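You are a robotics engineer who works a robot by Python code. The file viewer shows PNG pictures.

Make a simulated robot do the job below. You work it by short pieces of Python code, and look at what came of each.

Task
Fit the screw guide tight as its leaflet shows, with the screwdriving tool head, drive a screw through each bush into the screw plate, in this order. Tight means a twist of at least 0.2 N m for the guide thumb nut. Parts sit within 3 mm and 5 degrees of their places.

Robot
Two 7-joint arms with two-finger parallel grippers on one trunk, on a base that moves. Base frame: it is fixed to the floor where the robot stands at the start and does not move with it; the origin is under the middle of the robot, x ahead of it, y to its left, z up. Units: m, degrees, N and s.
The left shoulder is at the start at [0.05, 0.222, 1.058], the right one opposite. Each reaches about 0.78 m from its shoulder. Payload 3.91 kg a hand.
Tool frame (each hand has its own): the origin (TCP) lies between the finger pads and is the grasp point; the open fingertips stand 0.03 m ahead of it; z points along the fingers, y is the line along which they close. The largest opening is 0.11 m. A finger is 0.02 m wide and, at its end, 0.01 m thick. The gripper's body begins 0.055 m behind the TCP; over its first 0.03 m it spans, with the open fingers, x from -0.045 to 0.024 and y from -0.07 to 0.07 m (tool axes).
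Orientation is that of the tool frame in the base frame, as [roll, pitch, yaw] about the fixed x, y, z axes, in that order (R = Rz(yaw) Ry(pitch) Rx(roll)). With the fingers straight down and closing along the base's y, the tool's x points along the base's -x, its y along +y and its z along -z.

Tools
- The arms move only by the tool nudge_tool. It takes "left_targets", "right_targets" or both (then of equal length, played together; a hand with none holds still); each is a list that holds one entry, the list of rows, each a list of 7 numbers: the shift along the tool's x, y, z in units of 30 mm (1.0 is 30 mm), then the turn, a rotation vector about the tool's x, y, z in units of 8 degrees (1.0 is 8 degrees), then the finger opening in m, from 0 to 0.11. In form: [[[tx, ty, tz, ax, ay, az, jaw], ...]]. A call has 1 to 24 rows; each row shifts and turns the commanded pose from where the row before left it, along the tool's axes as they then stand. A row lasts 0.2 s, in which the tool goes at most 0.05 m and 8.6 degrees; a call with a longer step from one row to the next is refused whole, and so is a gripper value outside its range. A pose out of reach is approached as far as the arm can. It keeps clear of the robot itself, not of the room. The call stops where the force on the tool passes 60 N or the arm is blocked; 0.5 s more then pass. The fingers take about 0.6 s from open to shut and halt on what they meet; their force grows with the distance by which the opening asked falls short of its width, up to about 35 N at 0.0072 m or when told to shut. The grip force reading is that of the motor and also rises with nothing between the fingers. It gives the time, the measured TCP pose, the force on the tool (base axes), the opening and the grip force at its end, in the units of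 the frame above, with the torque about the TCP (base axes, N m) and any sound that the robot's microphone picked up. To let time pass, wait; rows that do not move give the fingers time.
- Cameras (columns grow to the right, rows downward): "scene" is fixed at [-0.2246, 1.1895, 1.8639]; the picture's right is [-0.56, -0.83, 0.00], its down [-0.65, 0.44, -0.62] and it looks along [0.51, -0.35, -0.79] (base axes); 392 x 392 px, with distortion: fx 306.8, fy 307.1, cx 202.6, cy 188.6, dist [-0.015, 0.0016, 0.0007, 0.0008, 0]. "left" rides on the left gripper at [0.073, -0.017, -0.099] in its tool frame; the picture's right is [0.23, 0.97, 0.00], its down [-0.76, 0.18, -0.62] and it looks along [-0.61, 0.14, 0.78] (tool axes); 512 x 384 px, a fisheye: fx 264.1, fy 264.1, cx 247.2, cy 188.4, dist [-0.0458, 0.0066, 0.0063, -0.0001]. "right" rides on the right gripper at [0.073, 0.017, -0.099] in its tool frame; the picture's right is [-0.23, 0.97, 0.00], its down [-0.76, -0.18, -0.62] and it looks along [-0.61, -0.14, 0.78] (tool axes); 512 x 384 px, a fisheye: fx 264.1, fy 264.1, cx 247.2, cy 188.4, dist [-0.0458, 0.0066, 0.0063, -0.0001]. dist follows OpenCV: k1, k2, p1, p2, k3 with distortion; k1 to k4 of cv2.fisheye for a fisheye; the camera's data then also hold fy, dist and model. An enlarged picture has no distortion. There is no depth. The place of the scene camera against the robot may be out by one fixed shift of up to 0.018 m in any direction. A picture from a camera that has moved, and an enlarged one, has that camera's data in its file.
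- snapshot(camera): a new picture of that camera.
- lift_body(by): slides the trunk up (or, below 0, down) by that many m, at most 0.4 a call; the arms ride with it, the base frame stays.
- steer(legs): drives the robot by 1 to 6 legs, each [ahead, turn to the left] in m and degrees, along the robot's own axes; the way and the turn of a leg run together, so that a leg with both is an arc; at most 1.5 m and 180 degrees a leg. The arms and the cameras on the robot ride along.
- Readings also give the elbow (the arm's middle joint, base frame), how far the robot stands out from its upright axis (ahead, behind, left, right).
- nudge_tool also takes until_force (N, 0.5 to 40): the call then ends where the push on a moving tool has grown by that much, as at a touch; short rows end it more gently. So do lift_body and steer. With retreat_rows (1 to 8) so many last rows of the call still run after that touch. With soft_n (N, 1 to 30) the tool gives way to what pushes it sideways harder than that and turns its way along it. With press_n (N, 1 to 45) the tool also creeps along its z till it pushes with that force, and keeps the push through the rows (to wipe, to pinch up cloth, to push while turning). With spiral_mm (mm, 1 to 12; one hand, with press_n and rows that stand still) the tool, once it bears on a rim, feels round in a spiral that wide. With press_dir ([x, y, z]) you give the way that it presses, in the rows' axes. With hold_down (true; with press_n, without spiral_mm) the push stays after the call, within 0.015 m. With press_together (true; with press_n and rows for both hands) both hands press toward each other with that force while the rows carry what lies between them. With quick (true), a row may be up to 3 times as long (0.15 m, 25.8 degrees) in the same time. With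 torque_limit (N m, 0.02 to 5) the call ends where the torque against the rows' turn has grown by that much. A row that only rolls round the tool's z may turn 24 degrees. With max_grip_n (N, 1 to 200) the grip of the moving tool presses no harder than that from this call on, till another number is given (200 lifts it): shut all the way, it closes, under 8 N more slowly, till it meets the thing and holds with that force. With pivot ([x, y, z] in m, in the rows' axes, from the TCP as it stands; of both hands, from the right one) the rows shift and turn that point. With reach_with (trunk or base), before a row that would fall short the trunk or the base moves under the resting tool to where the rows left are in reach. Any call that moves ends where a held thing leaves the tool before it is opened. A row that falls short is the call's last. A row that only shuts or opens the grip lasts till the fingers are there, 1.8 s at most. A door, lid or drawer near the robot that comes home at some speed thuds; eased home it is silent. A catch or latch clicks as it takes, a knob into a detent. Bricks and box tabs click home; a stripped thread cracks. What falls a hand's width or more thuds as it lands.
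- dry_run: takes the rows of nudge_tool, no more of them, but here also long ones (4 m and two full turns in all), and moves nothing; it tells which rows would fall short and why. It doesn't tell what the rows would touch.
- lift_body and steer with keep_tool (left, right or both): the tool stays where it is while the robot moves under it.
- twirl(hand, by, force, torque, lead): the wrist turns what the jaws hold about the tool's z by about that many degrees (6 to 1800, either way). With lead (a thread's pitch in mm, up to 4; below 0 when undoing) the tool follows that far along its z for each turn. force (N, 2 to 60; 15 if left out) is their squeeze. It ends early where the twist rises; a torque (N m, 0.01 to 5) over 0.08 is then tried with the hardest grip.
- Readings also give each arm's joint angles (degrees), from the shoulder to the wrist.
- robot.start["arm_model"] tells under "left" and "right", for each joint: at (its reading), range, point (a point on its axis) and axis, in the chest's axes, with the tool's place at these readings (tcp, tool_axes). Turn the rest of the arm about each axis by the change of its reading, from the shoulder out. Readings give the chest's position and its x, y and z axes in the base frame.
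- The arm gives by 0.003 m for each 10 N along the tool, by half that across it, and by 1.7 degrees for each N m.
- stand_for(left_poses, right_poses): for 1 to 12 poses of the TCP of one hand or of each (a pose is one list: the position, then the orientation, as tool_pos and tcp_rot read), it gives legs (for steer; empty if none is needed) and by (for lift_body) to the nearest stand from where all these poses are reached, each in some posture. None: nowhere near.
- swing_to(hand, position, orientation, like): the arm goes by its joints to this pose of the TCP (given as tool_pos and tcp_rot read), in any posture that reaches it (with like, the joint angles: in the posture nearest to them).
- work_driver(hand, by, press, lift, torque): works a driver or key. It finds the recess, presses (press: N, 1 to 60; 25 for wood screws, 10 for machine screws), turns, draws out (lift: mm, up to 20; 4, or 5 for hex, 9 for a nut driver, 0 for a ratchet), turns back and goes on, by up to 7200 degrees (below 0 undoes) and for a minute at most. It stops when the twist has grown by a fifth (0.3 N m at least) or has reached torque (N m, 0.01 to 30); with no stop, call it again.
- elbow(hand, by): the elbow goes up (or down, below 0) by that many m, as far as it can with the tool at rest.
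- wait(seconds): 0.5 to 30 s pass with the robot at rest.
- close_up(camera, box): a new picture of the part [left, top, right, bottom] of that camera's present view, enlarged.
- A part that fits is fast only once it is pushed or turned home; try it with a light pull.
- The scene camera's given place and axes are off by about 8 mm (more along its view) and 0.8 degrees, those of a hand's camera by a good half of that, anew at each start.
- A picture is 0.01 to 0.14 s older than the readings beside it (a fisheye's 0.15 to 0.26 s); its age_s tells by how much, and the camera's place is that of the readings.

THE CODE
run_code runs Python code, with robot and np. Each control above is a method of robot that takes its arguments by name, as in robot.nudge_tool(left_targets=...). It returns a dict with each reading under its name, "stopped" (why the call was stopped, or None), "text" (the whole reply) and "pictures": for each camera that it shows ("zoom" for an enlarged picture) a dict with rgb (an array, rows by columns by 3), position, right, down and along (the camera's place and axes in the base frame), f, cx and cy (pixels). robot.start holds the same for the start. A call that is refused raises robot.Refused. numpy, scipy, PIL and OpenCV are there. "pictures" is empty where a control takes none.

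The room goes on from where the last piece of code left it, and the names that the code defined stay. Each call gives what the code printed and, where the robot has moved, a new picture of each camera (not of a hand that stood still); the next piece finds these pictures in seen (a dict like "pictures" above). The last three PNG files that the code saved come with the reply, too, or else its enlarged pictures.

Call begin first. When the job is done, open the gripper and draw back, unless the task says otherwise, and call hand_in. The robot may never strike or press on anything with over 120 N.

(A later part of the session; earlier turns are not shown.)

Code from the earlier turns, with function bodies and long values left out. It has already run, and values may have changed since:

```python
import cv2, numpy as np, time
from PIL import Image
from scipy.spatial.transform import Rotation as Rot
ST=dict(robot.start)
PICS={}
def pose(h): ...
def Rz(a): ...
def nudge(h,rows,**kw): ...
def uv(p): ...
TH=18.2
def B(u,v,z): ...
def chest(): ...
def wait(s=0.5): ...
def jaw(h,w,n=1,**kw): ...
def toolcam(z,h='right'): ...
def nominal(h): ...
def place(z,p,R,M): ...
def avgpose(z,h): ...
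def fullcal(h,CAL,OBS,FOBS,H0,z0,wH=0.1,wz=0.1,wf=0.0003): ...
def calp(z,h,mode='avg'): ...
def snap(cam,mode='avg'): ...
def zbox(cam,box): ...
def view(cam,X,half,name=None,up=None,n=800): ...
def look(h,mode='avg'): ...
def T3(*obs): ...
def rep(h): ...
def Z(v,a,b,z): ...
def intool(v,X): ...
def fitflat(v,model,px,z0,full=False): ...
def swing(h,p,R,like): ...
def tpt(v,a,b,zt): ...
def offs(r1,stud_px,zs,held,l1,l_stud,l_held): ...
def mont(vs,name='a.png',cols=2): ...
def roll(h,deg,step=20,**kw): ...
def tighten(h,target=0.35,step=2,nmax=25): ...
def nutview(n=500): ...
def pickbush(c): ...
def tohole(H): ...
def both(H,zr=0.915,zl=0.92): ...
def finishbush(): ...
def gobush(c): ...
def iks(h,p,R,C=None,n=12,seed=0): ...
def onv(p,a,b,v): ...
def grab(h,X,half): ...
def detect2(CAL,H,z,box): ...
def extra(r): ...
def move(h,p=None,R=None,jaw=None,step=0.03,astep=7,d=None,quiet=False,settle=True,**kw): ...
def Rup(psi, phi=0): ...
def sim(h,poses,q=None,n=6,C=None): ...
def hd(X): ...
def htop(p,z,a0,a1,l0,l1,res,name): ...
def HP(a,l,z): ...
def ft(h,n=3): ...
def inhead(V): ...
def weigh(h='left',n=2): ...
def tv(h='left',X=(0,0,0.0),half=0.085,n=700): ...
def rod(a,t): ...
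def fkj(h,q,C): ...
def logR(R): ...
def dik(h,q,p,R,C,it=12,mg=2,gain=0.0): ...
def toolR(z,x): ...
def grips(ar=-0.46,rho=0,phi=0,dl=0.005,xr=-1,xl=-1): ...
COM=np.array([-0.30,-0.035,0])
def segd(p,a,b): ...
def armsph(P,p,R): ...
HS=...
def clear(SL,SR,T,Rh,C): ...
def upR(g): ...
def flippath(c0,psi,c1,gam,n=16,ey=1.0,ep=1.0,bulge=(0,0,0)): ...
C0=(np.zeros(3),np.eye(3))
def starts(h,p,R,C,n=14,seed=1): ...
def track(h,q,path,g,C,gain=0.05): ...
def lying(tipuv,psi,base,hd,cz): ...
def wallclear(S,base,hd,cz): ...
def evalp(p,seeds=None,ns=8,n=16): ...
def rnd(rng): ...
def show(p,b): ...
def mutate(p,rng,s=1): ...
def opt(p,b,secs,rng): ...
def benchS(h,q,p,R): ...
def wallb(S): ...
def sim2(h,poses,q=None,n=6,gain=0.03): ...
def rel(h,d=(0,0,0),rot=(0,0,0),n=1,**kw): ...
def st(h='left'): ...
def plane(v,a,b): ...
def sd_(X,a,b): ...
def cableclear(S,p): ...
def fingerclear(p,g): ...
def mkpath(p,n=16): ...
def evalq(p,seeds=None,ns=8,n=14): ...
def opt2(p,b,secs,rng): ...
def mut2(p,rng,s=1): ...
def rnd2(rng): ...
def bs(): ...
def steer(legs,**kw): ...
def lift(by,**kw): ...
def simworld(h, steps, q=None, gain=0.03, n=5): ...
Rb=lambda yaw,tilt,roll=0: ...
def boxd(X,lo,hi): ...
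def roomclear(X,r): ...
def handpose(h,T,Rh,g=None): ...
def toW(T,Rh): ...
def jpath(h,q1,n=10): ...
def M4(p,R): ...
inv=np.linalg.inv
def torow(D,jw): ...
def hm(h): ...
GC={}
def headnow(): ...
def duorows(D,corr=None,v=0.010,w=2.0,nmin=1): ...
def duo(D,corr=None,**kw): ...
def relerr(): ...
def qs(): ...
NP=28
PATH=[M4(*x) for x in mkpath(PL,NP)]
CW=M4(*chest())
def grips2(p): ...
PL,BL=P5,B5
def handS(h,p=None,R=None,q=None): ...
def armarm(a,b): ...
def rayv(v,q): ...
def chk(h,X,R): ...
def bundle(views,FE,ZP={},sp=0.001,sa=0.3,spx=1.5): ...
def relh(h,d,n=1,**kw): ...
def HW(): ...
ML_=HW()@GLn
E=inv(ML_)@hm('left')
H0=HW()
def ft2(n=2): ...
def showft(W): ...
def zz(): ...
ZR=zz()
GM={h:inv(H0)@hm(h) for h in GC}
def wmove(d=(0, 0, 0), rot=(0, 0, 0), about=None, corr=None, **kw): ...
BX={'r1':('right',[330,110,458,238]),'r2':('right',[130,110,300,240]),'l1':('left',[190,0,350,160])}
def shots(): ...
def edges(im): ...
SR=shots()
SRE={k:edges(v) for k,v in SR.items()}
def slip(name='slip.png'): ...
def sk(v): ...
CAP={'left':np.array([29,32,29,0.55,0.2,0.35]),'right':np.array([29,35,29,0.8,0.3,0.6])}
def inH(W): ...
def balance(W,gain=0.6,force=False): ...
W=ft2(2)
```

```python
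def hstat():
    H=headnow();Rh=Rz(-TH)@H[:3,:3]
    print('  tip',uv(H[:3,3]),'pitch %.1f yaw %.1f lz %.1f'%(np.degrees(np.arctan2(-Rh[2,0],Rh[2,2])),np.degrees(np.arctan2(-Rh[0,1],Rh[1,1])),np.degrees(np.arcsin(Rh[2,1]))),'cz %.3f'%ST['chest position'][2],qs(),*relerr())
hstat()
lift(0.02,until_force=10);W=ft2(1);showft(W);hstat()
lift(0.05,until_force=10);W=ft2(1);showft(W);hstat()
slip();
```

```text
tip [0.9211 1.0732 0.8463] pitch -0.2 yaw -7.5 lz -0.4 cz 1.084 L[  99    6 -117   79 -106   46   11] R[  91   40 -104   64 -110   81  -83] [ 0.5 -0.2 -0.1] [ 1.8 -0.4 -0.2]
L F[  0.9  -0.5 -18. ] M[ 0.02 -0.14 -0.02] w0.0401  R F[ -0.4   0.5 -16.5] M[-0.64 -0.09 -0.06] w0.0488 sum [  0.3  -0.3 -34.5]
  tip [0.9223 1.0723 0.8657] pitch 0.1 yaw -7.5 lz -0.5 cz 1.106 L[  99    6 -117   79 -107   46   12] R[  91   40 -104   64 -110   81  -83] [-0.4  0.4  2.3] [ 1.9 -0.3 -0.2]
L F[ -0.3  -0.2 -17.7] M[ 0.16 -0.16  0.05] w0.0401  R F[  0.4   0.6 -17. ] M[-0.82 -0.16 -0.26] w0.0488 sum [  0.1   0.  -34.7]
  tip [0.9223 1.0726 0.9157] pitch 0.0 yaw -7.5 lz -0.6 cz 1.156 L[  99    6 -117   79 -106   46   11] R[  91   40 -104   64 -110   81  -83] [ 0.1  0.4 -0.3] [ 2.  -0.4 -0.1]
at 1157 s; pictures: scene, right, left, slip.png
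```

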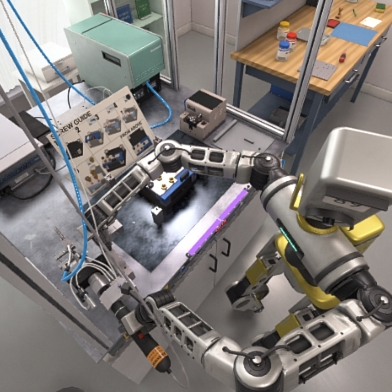

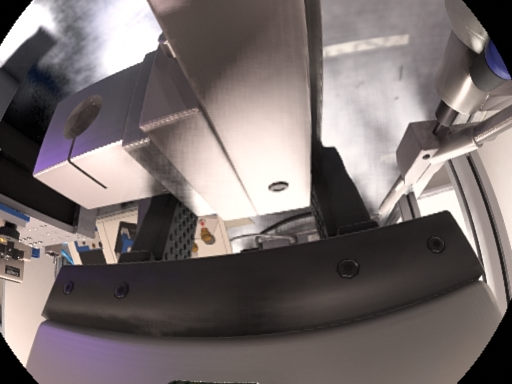

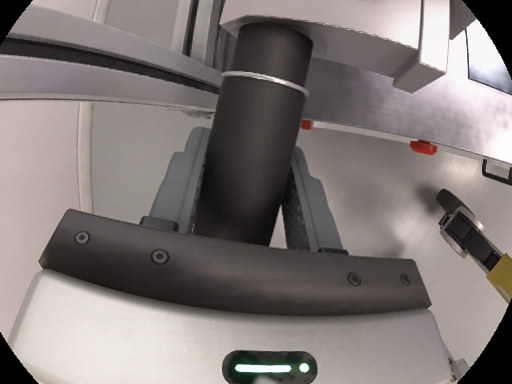

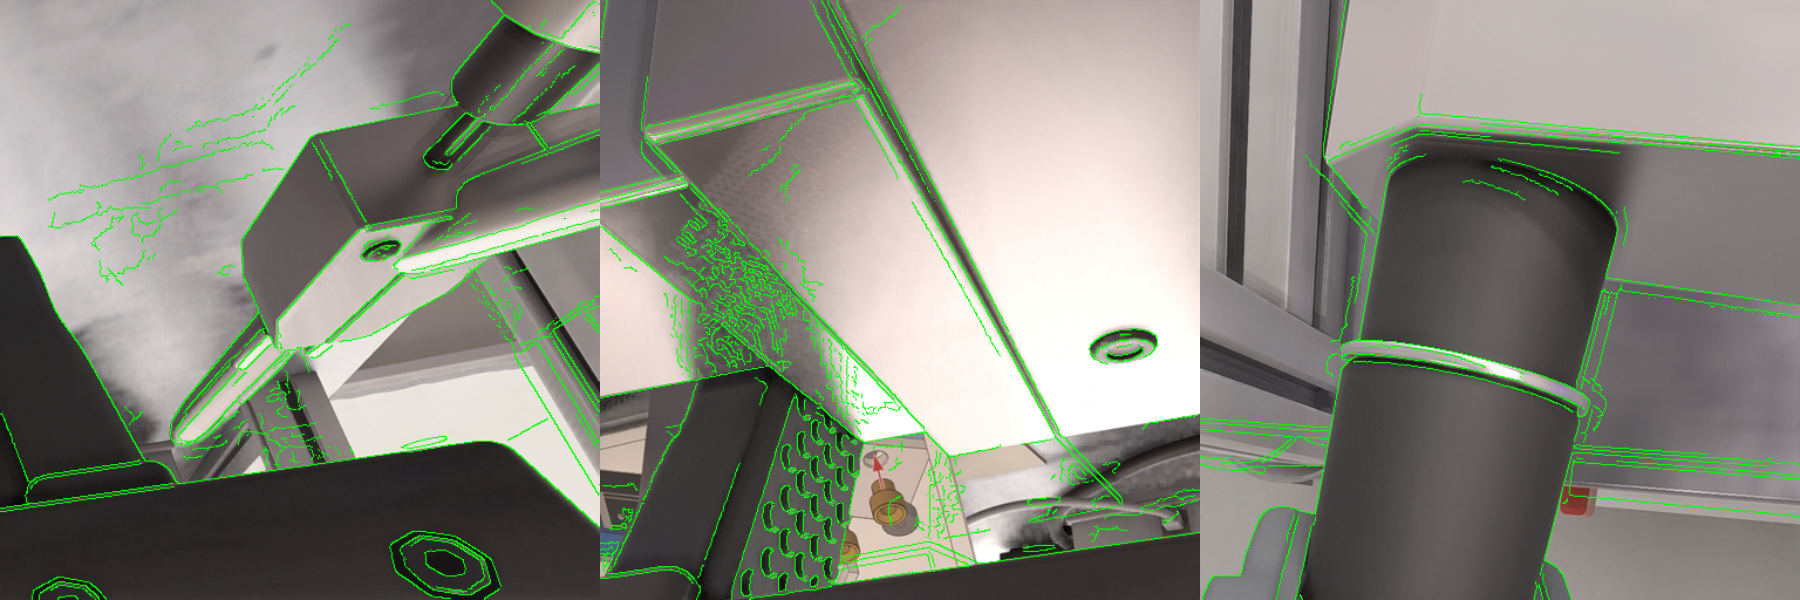

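```python
def corrH(h,d=(0,0,0),rot=(0,0,0)):
    Rl=GC[h][:3,:3];return {h:M4(Rl.T@np.array(d,float),Rot.from_rotvec(Rl.T@np.radians(rot)).as_matrix())}
for i in range(3):
    duo(np.eye(4),corrH('left',rot=(0.7,0,0)),nmin=2);W=ft2(1);showft(W);print(relerr())
    if inH(W)['left'][3]<-0.13: break
lift(1.236-ST['chest position'][2],until_force=10);W=ft2(2);showft(W);hstat()
slip();
```

```text
L F[  1.1  -0.6 -17.3] M[-0.   -0.22  0.08] w0.0401  R F[ -1.1   0.4 -17.4] M[-0.7  -0.18 -0.22] w0.0488 sum [ -0.   -0.3 -34.7]
(array([ 1.3,  1.4, -0.1]), array([ 1.9, -0.4, -0.2]))
L F[  1.6  -0.8 -17.1] M[-0.11 -0.15  0.04] w0.0401  R F[ -1.3   0.9 -17.7] M[-0.62 -0.25 -0.17] w0.0488 sum [  0.4   0.  -34.8]
(array([ 0.5, -0.2,  0.6]), array([ 2.2, -0.2, -0.2]))
L F[  0.7   0.  -17.6] M[-0.11 -0.16  0.19] w0.0401  R F[ -0.6  -0.5 -17.1] M[-0.52 -0.08 -0.09] w0.0488 sum [ -0.2  -0.4 -34.6]
(array([ 0.1, -0.4,  0.8]), array([ 3.3, -0.5, -0.5]))
L F[  0.9   0.7 -18.5] M[-0.08 -0.15  0.08] w0.0401  R F[ -1.   -0.6 -16.7] M[-0.54  0.08  0.21] w0.0488 sum [ -0.1   0.  -35.1]
  tip [0.9226 1.0746 0.9964] pitch 0.1 yaw -7.1 lz -0.1 cz 1.232 L[ 100    6 -118   80 -109   47   14] R[  91   41 -104   64 -110   81  -83] [-0.8  0.2 -0.3] [ 3.7 -0.4 -0.6]
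at 1168 s; pictures: scene, right, left, slip.png
```

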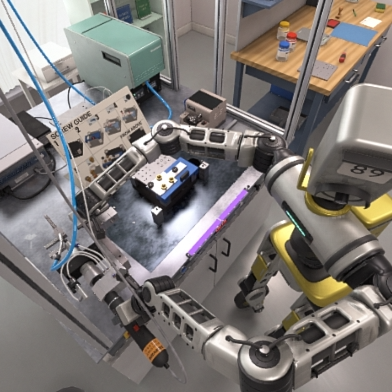

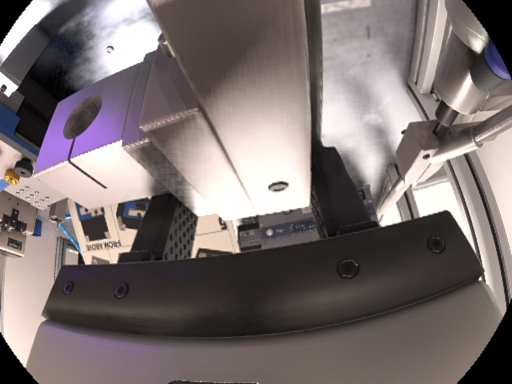

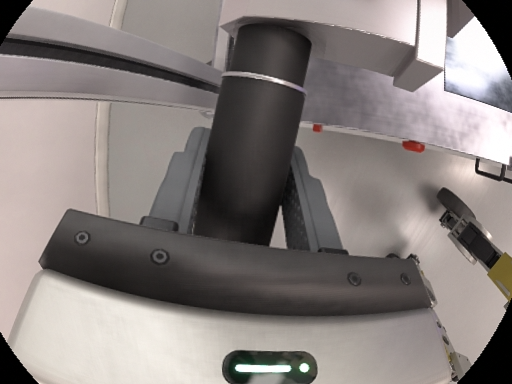

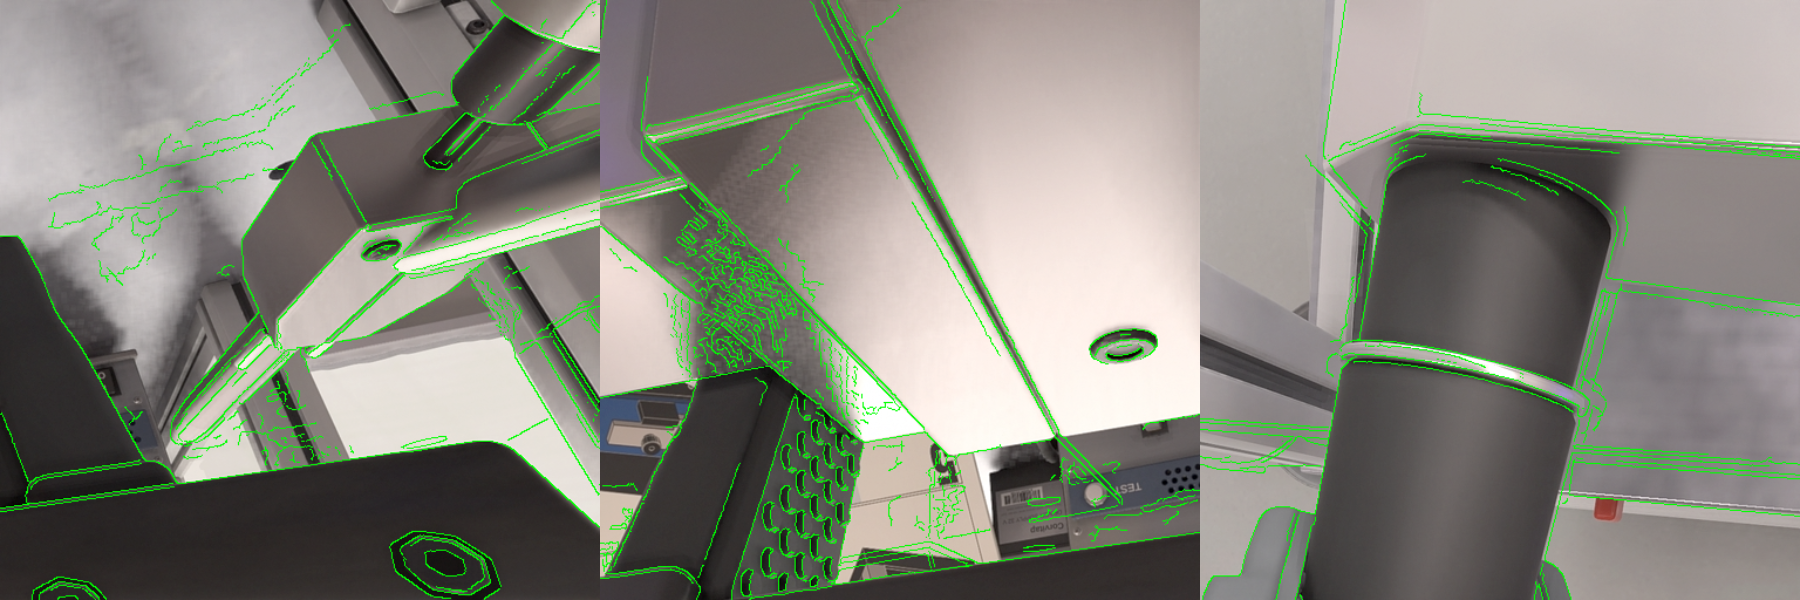

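```python
CAP={'left':np.array([29,32,29,0.10,0.08,0.25]),'right':np.array([29,35,29,1.0,0.3,0.6])}
GM['left']=inv(headnow())@hm('left')
def rebuild():
    global PATH,CW
    CW=M4(*chest());Hc=inv(CW)@headnow();c0=(Hc@[*COM,1])[:3];ps=np.degrees(np.arctan2(Hc[1,0],Hc[0,0]))
    c1=np.array([PL['r']*np.cos(np.radians(PL['b'])),PL['r']*np.sin(np.radians(PL['b'])),PL['zt']])+upR(PL['gam'])@COM
    PATH=[M4(*x) for x in flippath(c0,ps,c1,PL['gam'],NP,PL['ey'],PL['ep'],PL['bul'])]
rebuild()
def table(path,base,cz,hds,every=2):
    g={h:(GM[h][:3,3],GM[h][:3,:3]) for h in GM};pp=[(M[:3,3],M[:3,:3]) for M in path]
    tr={h:track(h,np.array(ST[h+'_joint angles'],float),pp,g[h],C0,gain=0.02) for h in g}
    print('mg',tr['left']['mg'],tr['right']['mg'])
    for i in range(0,len(pp),every):
        T,Rh=pp[i];H=HS[:,:3]@Rh.T+T
        X=np.vstack([H,tr['left']['S'][i][0],tr['right']['S'][i][0]]);r=np.concatenate([HS[:,3],tr['left']['S'][i][1],tr['right']['S'][i][1]]);s=''
        for hd_ in hds:
            c=roomclear(X@Rz(hd_).T+[*base,cz],r);k=min(c,key=c.get);s+=' %4d%-2s'%(c[k]*1000,k[:2])
        print('%2d pitch %2d tipz %.3f'%(i,np.degrees(np.arctan2(-Rh[2,0],Rh[2,2])),T[2]+cz),s)
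    print(' '*22+''.join('%7d'%h for h in hds));return tr
b,h_=bs()
for back in (0,0.12):
    tr=table(PATH,b-back*np.array([np.cos(np.radians(h_)),np.sin(np.radians(h_))]),1.232,range(-10,63,9))
```

```text
base [0.1642 0.6601] hd 61.9 chest z 1.2324 elL [0.116 1.073 1.277] elR [0.654 0.721 1.234] L [0.467 1.129 1.003] R [0.785 0.991 1.006]
mg 25.50803334407759 16.51407126313356
 0 pitch  0 tipz 0.999    -1pr   -1pr    4pr    4le   -6le   -6le   -6le   45le   11lw
 2 pitch  1 tipz 1.015    24pr   19pr   39pr   39le    1le   -2le   12le   45lw   14lw
 4 pitch  4 tipz 1.024    50pr   44pr   49pr   71fi   50le   46le   61le   45lw   15lw
 6 pitch  8 tipz 1.027    73pr   65pr   61pr   84fi   77lw   33lw   49lw   53lw   14lw
 8 pitch 13 tipz 1.026    92pr   85pr   81pr   94fi   48lw   19lw   35lw   58lw   11lw
10 pitch 18 tipz 1.022   112pr  103pr   92fi   89lw   23lw    7lw   24lw   60lw   15lw
12 pitch 25 tipz 1.016   121fi  102fi   88fi   72lw    4lw   -4lw   17lw   48lw   27lw
14 pitch 31 tipz 1.008   116fi   82fi   82fi   61lw   -7lw  -10lw   11lw   34lw   29lw
16 pitch 38 tipz 0.999    86fi   75fi   75fi   57lw  -13lw  -19lw    6lw   21lw   37lw
18 pitch 46 tipz 0.991    70fi   69fi   69fi   61lw  -11lw  -23lw    2lw   13lw   50lw
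20 pitch 54 tipz 0.985    65fi   65fi   65fi   65fi   -3lw  -23lw    1lw   11lw   56lw
22 pitch 62 tipz 0.983    64fi   64fi   64fi   64fi   11lw  -23lw    2lw    7lw   73lw
24 pitch 71 tipz 0.984    67fi   67fi   67fi   88fi   32lw  -23lw  -12lw    8lw   95lw
26 pitch 80 tipz 0.992    75fi   75fi   84fi  140lw   58lw  -12lw  -35lw   15lw  107lw
28 pitch 89 tipz 1.007    90fi   90fi  130ro  122lw   62lw   -6lw  -40lw   17lw  101lw
                          -10     -1      8     17     26     35     44     53     62
mg 25.50803334407759 16.51407126313356
 0 pitch  0 tipz 0.999   -13rw   -1pr   -1pr    7pr   13le    0le   16le   33fi   46fi
 2 pitch  1 tipz 1.015    -6rw   24pr   19pr   39pr   50fi   50fi   54fi   54fi   63fi
 4 pitch  4 tipz 1.024    -6rw   53pr   44pr   49pr   71fi   71fi   71fi   71fi   91fi
 6 pitch  8 tipz 1.027    23rw   79rw   64rw   60pr   84fi   84fi   85fi   92fi  121fi
 8 pitch 13 tipz 1.026    61rw   78rw   67rw   85pr   94fi   94fi   94fi   94fi  126fi
10 pitch 18 tipz 1.022   102rw   76rw   70rw   94fi   92fi   92fi   92fi   92fi  122fi
12 pitch 25 tipz 1.016   120rw   75rw   76rw   88fi   88fi   88fi   88fi   89fi  133fi
14 pitch 31 tipz 1.008   113rw   76rw   85rw   82fi   82fi   82fi   84fi  101fi  149lw
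16 pitch 38 tipz 0.999   106rw   79rw   77fi   76fi   76fi   68lw   94fi  129fi  152lw
18 pitch 46 tipz 0.991   102rw   80fi   73fi   73fi   77fi   56lw  114fi  132lw  155lw
20 pitch 54 tipz 0.985    89fi   70fi   68fi   71fi   81fi   50lw  104lw  123lw  158lw
22 pitch 62 tipz 0.983    66fi   64fi   65fi   70fi   85fi   54lw   92lw  112lw  160lw
24 pitch 71 tipz 0.984    67fi   67fi   67fi   70fi   92fi   70lw   78lw  101lw  163lw
26 pitch 80 tipz 0.992    75fi   75fi   75fi   77fi  131fi   93lw   71lw   90lw  166lw
28 pitch 89 tipz 1.007    90fi   90fi   90fi  123fi  130ro   99lw   43lw   79lw  172lw
                          -10     -1      8     17     26     35     44     53     62
at 1168 s; pictures: none, as the robot has not moved
```

```python
def settle(n=2,show=True):
    W=ft2(1)
    for i in range(n):
        c=balance(W)
        if c is None: break
        duo(np.eye(4),c,nmin=2);W=ft2(1)
    if show: showft(W)
    return W
W=settle(1)
steer([[-0.12,0]],until_force=10);W=ft2(1);showft(W);hstat();slip();
```

```text
L F[ -1.2   0.9 -18.2] M[-0.04 -0.16 -0.03] w0.0401  R F[  1.6  -0.8 -16.9] M[-0.53  0.01  0.04] w0.0488 sum [  0.2  -0.1 -35.1]
base [0.1022 0.5488] hd 62.0 chest z 1.2326 elL [0.062 0.961 1.272] elR [0.596 0.616 1.232] L [0.41  1.023 1.003] R [0.725 0.886 1.007]
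L F[ -0.8  -0.1 -18. ] M[-0.08 -0.1  -0.05] w0.0401  R F[  0.5  -0.3 -16.8] M[-0.63 -0.06  0.01] w0.0488 sum [ -0.4  -0.6 -34.7]
  tip [0.8636 0.9668 0.9964] pitch -0.0 yaw -7.3 lz -0.4 cz 1.234 L[ 100    6 -118   80 -109   46   14] R[  91   41 -104   65 -110   81  -82] [ 2.4 -1.2  0.5] [0.3 0.2 0.2]
at 1174 s; pictures: scene, right, left, slip.png
```

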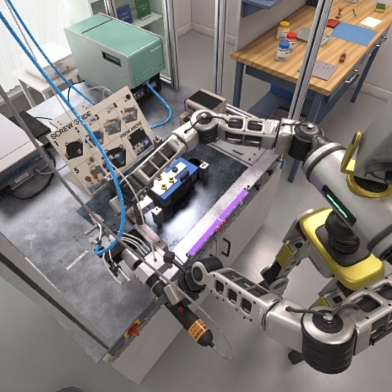

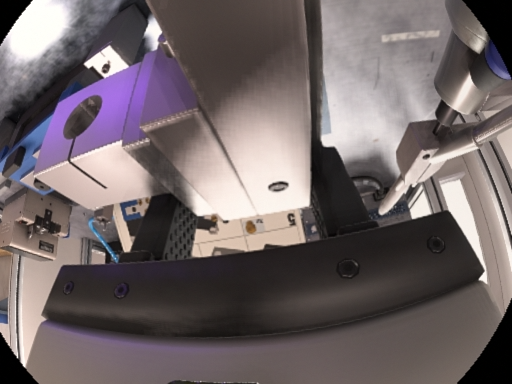

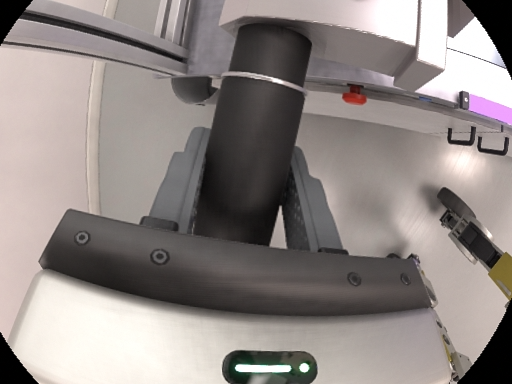

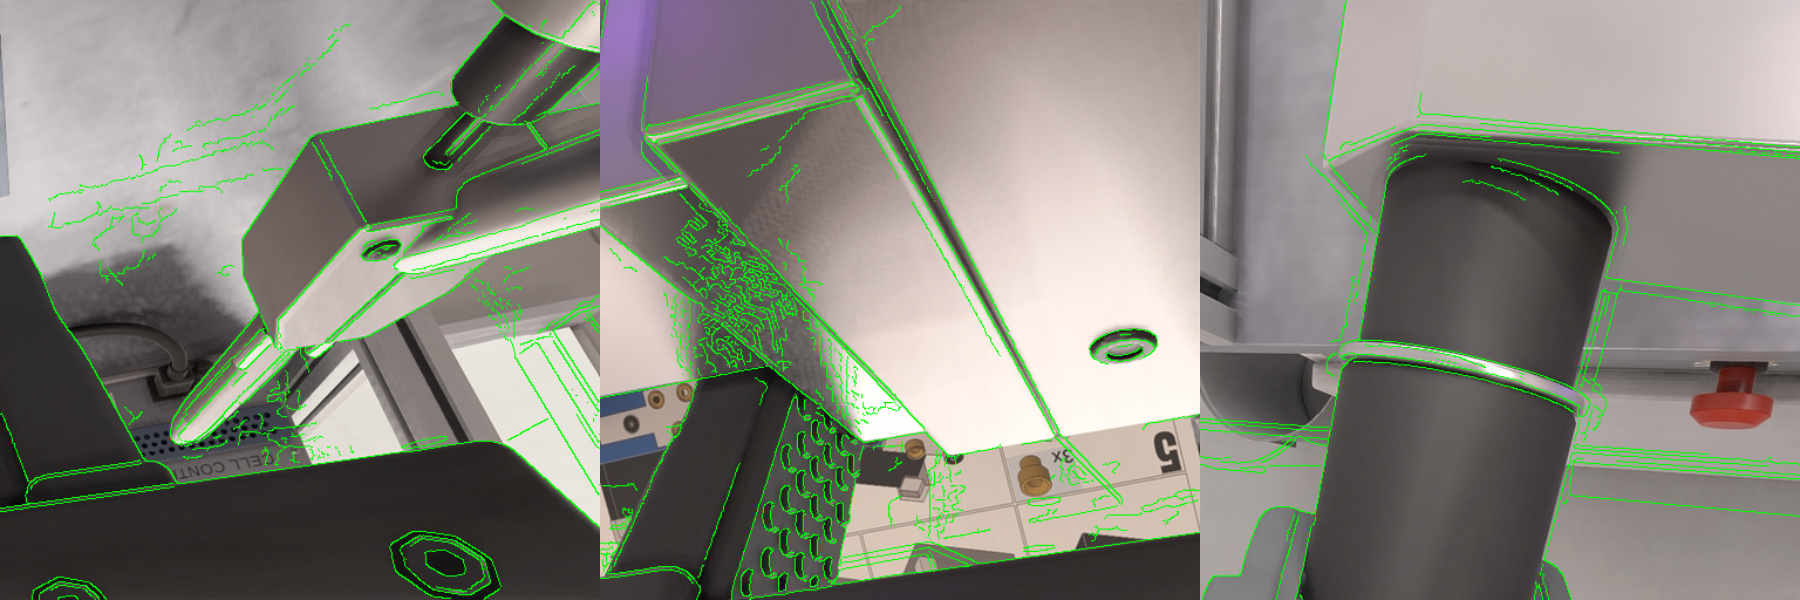

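```python
IP=0
def util(W):
    w=inH(W);return max(np.hypot(w['right'][0],w['right'][2])/29,np.linalg.norm(hm('left')[:3,[0,2]].T@W['left'][:3])/29)
def flip(to):
    global IP
    W=ft2(1)
    while IP!=to:
        j=IP+(1 if to>IP else -1);c=balance(W,0.5)
        r=duo(inv(PATH[IP])@PATH[j],c,v=0.006,w=1.2);IP=j;W=ft2(1);print(IP,end=' ');showft(W)
        if util(W)>0.78:
            W=settle(2)
        s=uv(W['left'][:3]+W['right'][:3])
        if r['stopped'] or extra(r) or util(W)>0.82 or np.linalg.norm(s-[0,0,-35])>6 or abs(ST['right_grip_width']-0.0488)>0.001 or abs(ST['left_grip_width']-0.0402)>0.001: print('HALT');break
    hstat();slip()
flip(4)
```

```text
1 L F[  0.2  -1.4 -17.9] M[-0.14 -0.15 -0.14] w0.0401  R F[ -0.1   1.8 -16.5] M[-0.54 -0.11 -0.37] w0.0488 sum [ -0.3   0.2 -34.4]
2 L F[ -1.4  -0.4 -18.1] M[-0.02 -0.13 -0.02] w0.0401  R F[  2.    0.8 -17.2] M[-0.69 -0.2  -0.27] w0.0488 sum [ -0.1   0.  -35.3]
3 L F[  3.4  -0.4 -17.8] M[ 0.12 -0.15  0.03] w0.0401  R F[ -1.6   0.8 -17.2] M[-0.75 -0.11 -0.06] w0.0488 sum [ -0.2   0.2 -35. ]
4 L F[ -0.6   1.3 -18.7] M[-0.04 -0.17  0.06] w0.0401  R F[  3.3  -0.9 -16.2] M[-0.56  0.15  0.08] w0.0488 sum [ -0.4   0.4 -35. ]
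  tip [0.7716 0.915  1.0205] pitch 5.3 yaw -17.4 lz -0.3 cz 1.234 L[ 108   22 -115   92  -97   50  -10] R[  96   45 -100   87 -104   95  -58] [ 1.2 -0.8  1.7] [ 0.3 -0.   0.1]
at 1183 s; pictures: scene, right, left, slip.png
```

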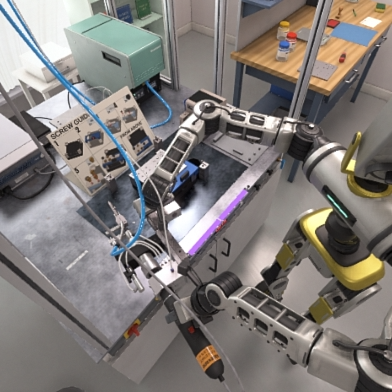

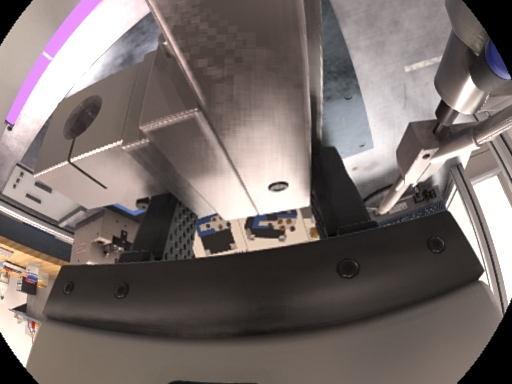

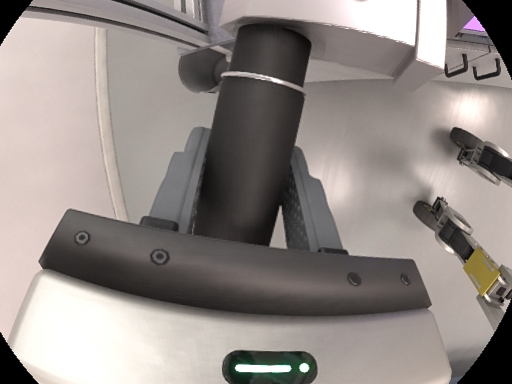

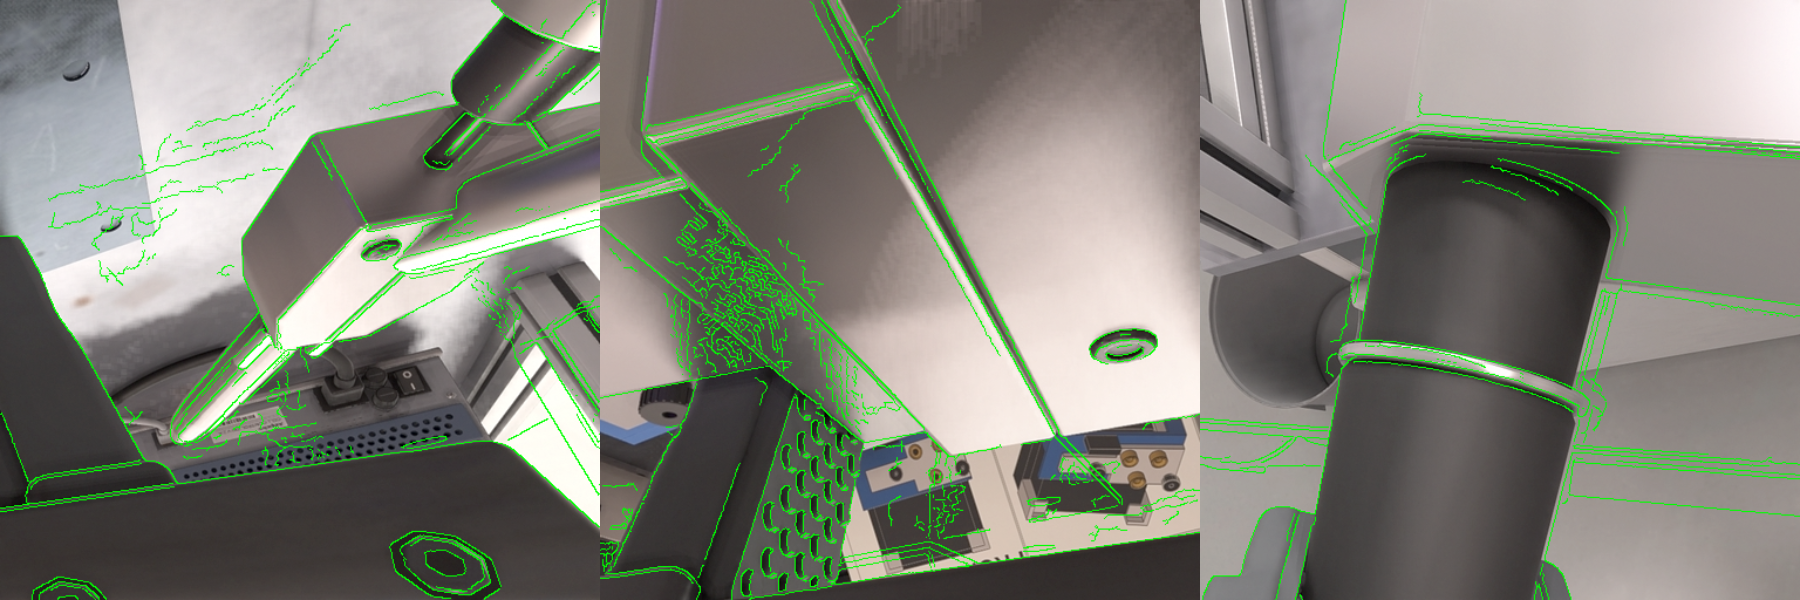

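```python
r=steer([[0,-20]],until_force=10);W=ft2(1);showft(W)
if not r['stopped'] and util(W)<0.78: flip(10)
```

```text
base [0.1061 0.55  ] hd 42.1 chest z 1.2332 elL [0.132 0.998 1.317] elR [0.59  0.419 1.25 ] L [0.491 0.941 1.069] R [0.697 0.665 1.042]
L F[  1.2   0.5 -17.8] M[-0.12 -0.09  0.01] w0.0401  R F[  2.1  -0.1 -17.2] M[-0.61 -0.27 -0.24] w0.0488 sum [  0.1  -0.  -35.1]
5 L F[  3.8  -1.  -18.4] M[-0.1  -0.14 -0.18] w0.0401  R F[  1.1   1.5 -16.5] M[-0.51 -0.01 -0.23] w0.0488 sum [  0.3  -0.  -35.3]
6 L F[  3.8  -1.  -19.8] M[ 0.14 -0.06 -0.09] w0.0401  R F[  1.8   0.7 -15.5] M[-0.63  0.26 -0.14] w0.0488 sum [ -0.7   0.1 -35.7]
7 L F[  6.5  -0.5 -17.6] M[-0.09 -0.09 -0.05] w0.0400  R F[  0.8   0.4 -16.6] M[-0.5  -0.08  0.1 ] w0.0488 sum [  0.1  -0.2 -34.9]
8 L F[  4.2  -0.1 -18.5] M[-0.07 -0.07 -0.25] w0.0400  R F[  4.4   0.1 -15.8] M[-0.52  0.06  0.11] w0.0488 sum [ -0.2   0.1 -35.4]
9 L F[  3.7   2.7 -17.3] M[-0.11 -0.28  0.07] w0.0400  R F[  6.7  -2.3 -16. ] M[-0.5  -0.17  0.33] w0.0488 sum [  0.5  -0.  -34.8]
10 L F[  4.1   0.8 -17.4] M[-0.08 -0.11 -0.17] w0.0400  R F[  7.8  -0.3 -15.2] M[-0.53 -0.04 -0.01] w0.0488 sum [  0.2   0.2 -34.7]
  tip [0.7154 0.6804 1.0168] pitch 20.1 yaw -49.2 lz -0.4 cz 1.233 L[ 120   30 -110   89  -81   69  -44] R[ 95  43 -91 103 -89  98 -28] [ 1.2 -2.4  6.8] [ 0.4  0.1 -0.1]
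at 1200 s; pictures: scene, right, left, slip.png
```

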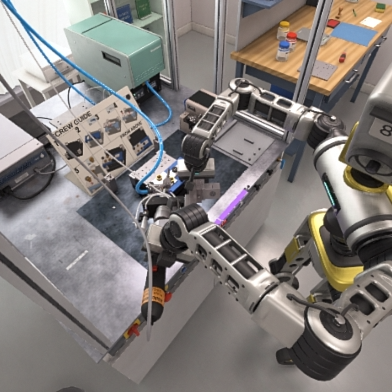

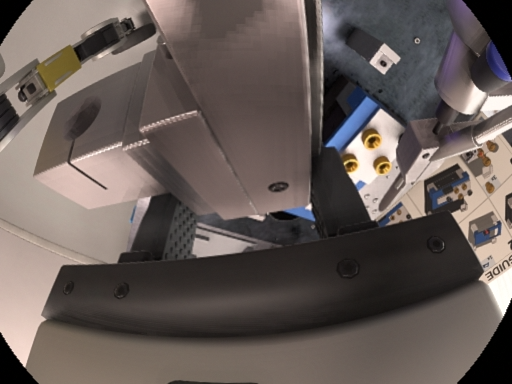

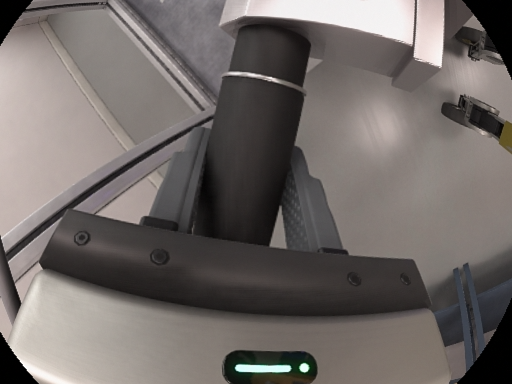

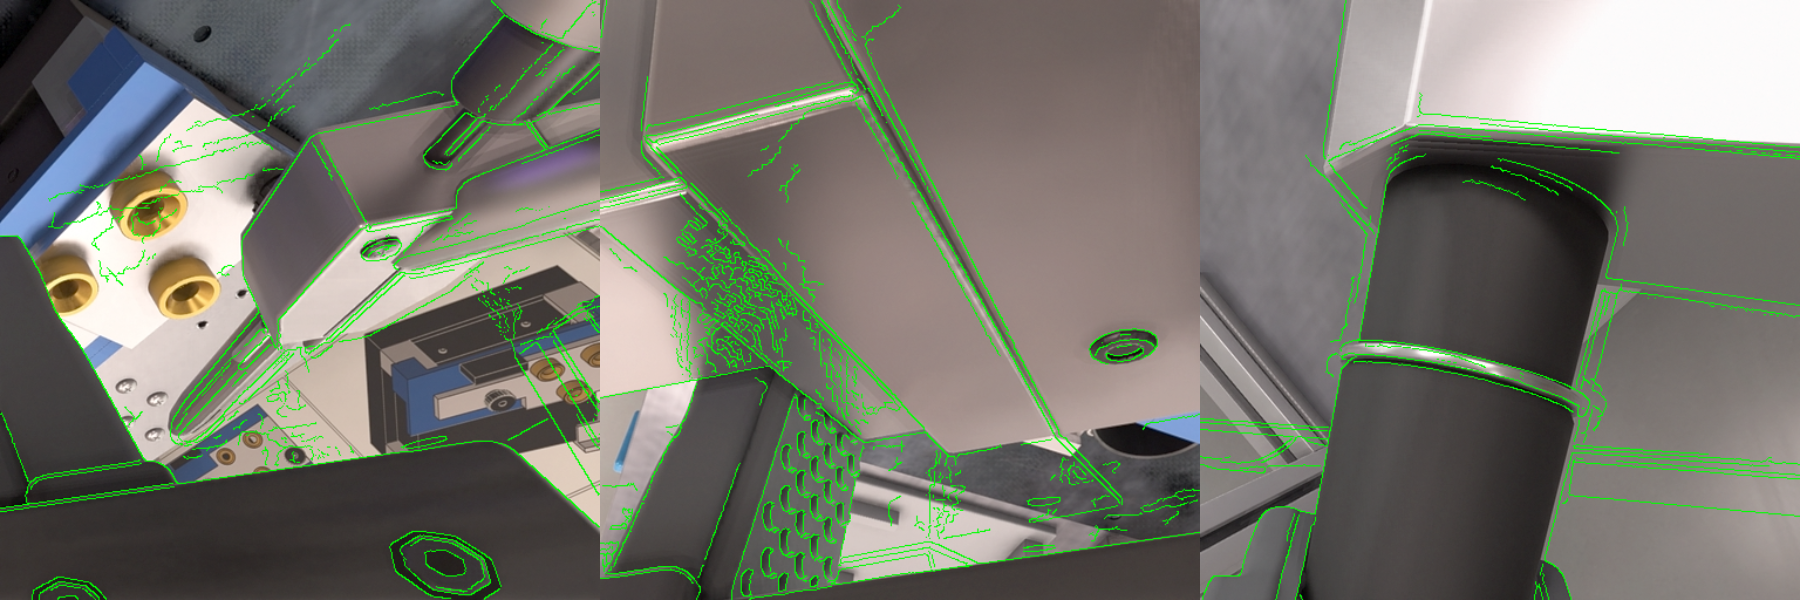

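```python
r=steer([[0,-20]],until_force=10);W=ft2(1);showft(W)
if not r['stopped'] and util(W)<0.78: flip(18)
```

```text
base [0.1103 0.5505] hd 22.0 chest z 1.2334 elL [0.237 0.984 1.358] elR [0.521 0.275 1.252] L [0.573 0.862 1.178] R [0.589 0.534 1.071]
L F[  5.2   0.6 -17.2] M[ 0.   -0.04 -0.1 ] w0.0400  R F[  7.1  -0.2 -15.8] M[-0.55 -0.2  -0.01] w0.0488 sum [  0.2  -0.3 -35.3]
11 L F[  4.4   0.9 -17.2] M[ 0.07 -0.2   0.01] w0.0400  R F[  9.1  -0.9 -14.5] M[-0.57  0.15 -0.14] w0.0488 sum [ -0.4  -0.1 -34.5]
12 L F[  7.5  -0.3 -16.7] M[-0.03 -0.21 -0.1 ] w0.0400  R F[  7.5   0.5 -14.6] M[-0.56 -0.02 -0.26] w0.0488 sum [ -0.2   0.1 -34.7]
13 L F[ 10.9  -0.2 -16.9] M[-0.1  -0.13  0.07] w0.0400  R F[  5.9   0.7 -14.1] M[-0.44  0.09 -0.15] w0.0488 sum [  0.3   0.4 -35.2]
14 L F[ 11.6  -0.1 -15.7] M[-0.1  -0.23 -0.1 ] w0.0401  R F[  6.8   1.  -13.9] M[-0.43 -0.03 -0.09] w0.0488 sum [  0.6   0.2 -34.9]
15 L F[  9.3   1.3 -15.7] M[-0.05 -0.14 -0.07] w0.0401  R F[ 11.   -1.1 -12.7] M[-0.38  0.19  0.04] w0.0488 sum [ -0.1   0.2 -35. ]
16 L F[ 12.9   0.5 -15.3] M[-0.03 -0.14 -0.09] w0.0401  R F[ 10.   -0.2 -12.3] M[-0.38  0.1   0.02] w0.0488 sum [  0.2  -0.  -35.8]
17 L F[ 11.8   1.3 -13.9] M[-0.07 -0.14 -0.11] w0.0401  R F[ 11.6  -1.1 -12.5] M[-0.44 -0.09  0.15] w0.0488 sum [ -0.1   0.7 -35.3]
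18 L F[ 15.2   0.3 -12.6] M[-0.02 -0.12 -0.08] w0.0401  R F[  9.9  -0.5 -11.1] M[-0.44 -0.1   0.07] w0.0488 sum [ -0.5  -0.  -34.5]
  tip [0.6123 0.6139 0.9886] pitch 46.7 yaw -84.0 lz -0.4 cz 1.233 L[ 130   20 -107   65  -83   90  -82] R[ 89  31 -82 107 -89  78   3] [ 0.7 -2.8  6.9] [ 0.3 -1.1 -0.6]
at 1221 s; pictures: scene, right, left, slip.png
```

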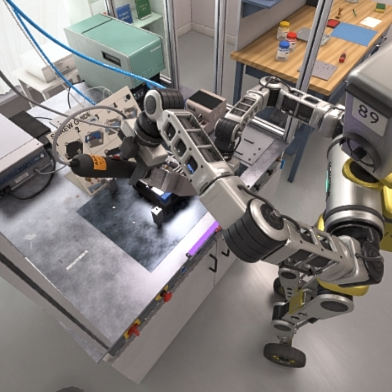

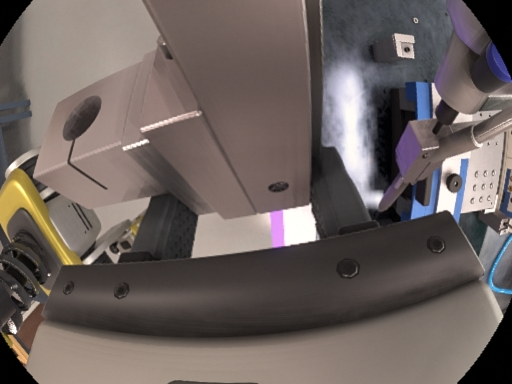

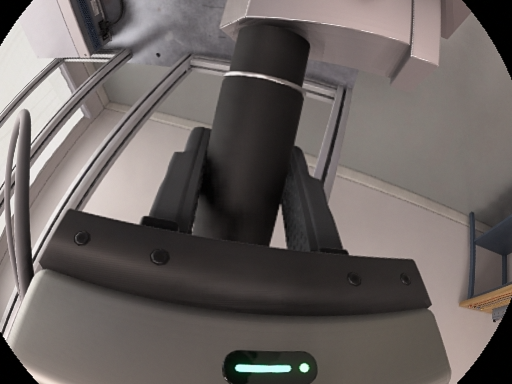

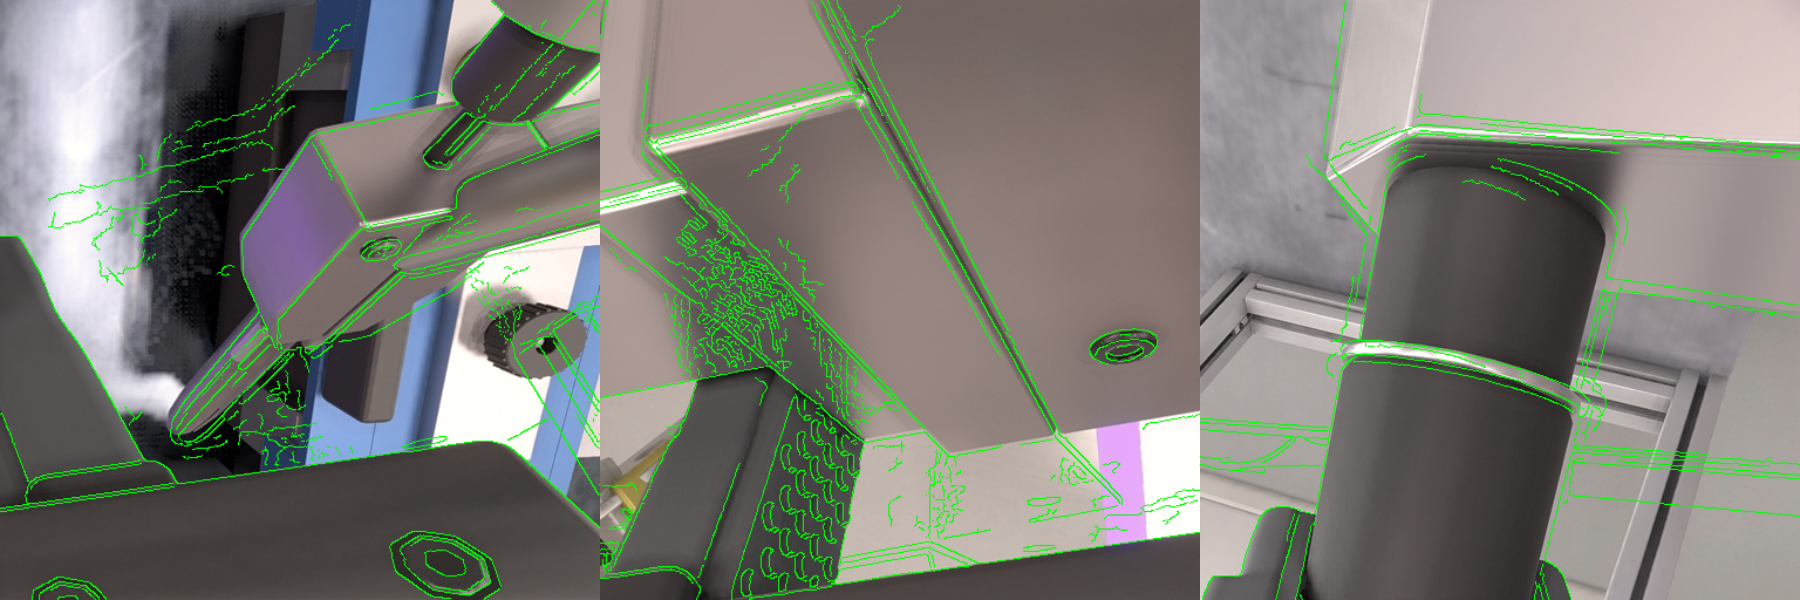

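```python
CAP={'left':np.array([29,32,29,0.2,0.2,0.3]),'right':np.array([36,35,29,1.0,0.3,0.6])}
r=steer([[0,-12]],until_force=10);W=ft2(1);showft(W)
if not r['stopped'] and util(W)<0.78: flip(24)
```

```text
base [0.1066 0.5464] hd 10.1 chest z 1.2333 elL [0.322 0.9   1.409] elR [0.481 0.249 1.232] L [0.647 0.813 1.326] R [0.522 0.596 1.088]
L F[ 13.8   0.4 -13. ] M[ 0.07 -0.1  -0.02] w0.0401  R F[ 10.8   0.2 -11.3] M[-0.47 -0.06 -0.18] w0.0488 sum [  0.2   0.7 -34.6]
19 L F[ 11.3   1.2 -12.4] M[-0.03 -0.22 -0.02] w0.0401  R F[ 15.5  -1.  -10.1] M[-0.31  0.15 -0.37] w0.0488 sum [ -0.2   0.4 -35. ]
20 L F[ 14.7   0.5 -11. ] M[-0.02 -0.26 -0.1 ] w0.0401  R F[13.3 -0.5 -9.5] M[-0.38 -0.03 -0.18] w0.0488 sum [ -0.1   0.4 -34.6]
21 L F[14.6  1.8 -9.6] M[-0.12 -0.19 -0.14] w0.0401  R F[15.2 -1.3 -8.7] M[-0.28 -0.1   0.1 ] w0.0488 sum [  0.3   0.  -34.9]
22 L F[14.   2.4 -9.3] M[ 0.01 -0.13 -0.13] w0.0401  R F[17.2 -2.  -6.7] M[-0.24  0.12  0.03] w0.0488 sum [  0.2  -0.1 -35. ]
23 L F[14.2  2.5 -8. ] M[ 0.04 -0.06 -0.02] w0.0401  R F[18.9 -1.9 -5.4] M[-0.21  0.14 -0.11] w0.0488 sum [  0.2  -0.4 -35.7]
24 L F[13.4  2.2 -5.8] M[-0.11 -0.17 -0.07] w0.0401  R F[19.5 -2.4 -4.8] M[-0.14 -0.15 -0.08] w0.0488 sum [ -0.5  -0.3 -34.6]
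  tip [0.6355 0.6859 0.9793] pitch 71.5 yaw -106.8 lz -0.2 cz 1.235 L[ 134   10 -111   50  -93   89 -106] R[  83   15  -80   96 -109   56   20] [ 0.6 -0.9  9.4] [ 0.5 -1.9 -1.2]
at 1237 s; pictures: scene, right, left, slip.png
```

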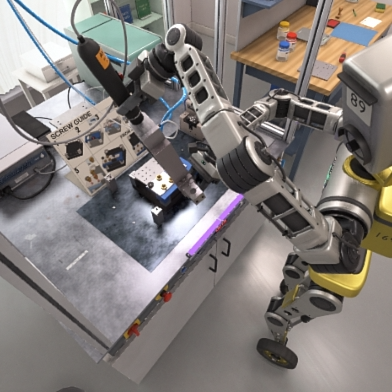

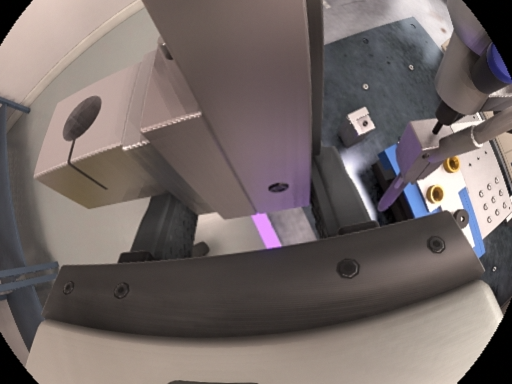

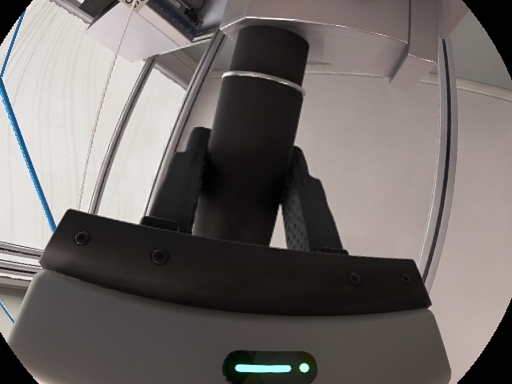

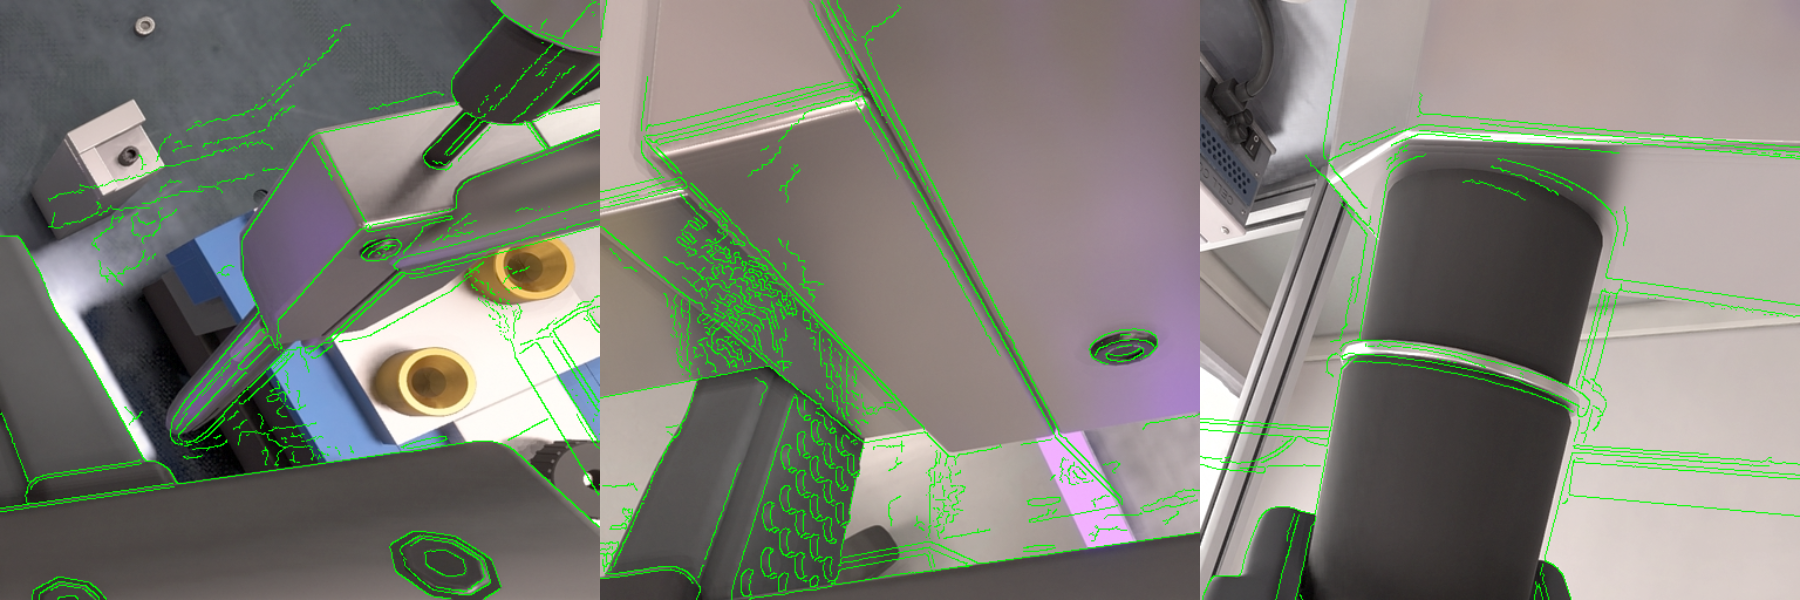

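```python
flip(28);bs()
snap('scene');view('scene',B(0.68,0.78,1.25),0.5,'v1.png',n=900);
```

```text
25 L F[13.1  2.6 -5.5] M[ 0.07 -0.11 -0.11] w0.0401  R F[20.4 -2.7 -3.1] M[-0.14  0.14 -0.02] w0.0488 sum [  0.1   0.5 -34.6]
26 L F[14.6  2.5 -3.5] M[ 0.01 -0.11 -0.08] w0.0401  R F[20.3 -2.5 -2.7] M[-0.06 -0.02  0.  ] w0.0488 sum [ -0.    0.5 -35.4]
27 L F[15.4  1.8 -2.2] M[-0.07 -0.07 -0.17] w0.0401  R F[19.8 -1.9 -0.4] M[ 0.03 -0.03 -0.08] w0.0488 sum [  0.    0.  -35.3]
28 L F[14.3  1.7 -0. ] M[ 0.01 -0.03 -0.25] w0.0401  R F[20.8 -1.7  0.6] M[ 0.   -0.11 -0.22] w0.0488 sum [ -0.4  -0.3 -35. ]
  tip [0.6997 0.818  0.9992] pitch 90.3 yaw -113.2 lz -0.5 cz 1.234 L[ 136    6 -115   50 -103   81 -114] R[  78    0  -78   74 -126   38   24] [-0.7  0.1  9.6] [ 0.8 -2.4 -1.2]
base [0.1066 0.5464] hd 10.1 chest z 1.2339 elL [0.324 0.824 1.447] elR [0.477 0.411 1.179] L [0.697 0.81  1.458] R [0.605 0.848 1.126]
at 1247 s; pictures: scene, right, left, slip.png, v1.png
```

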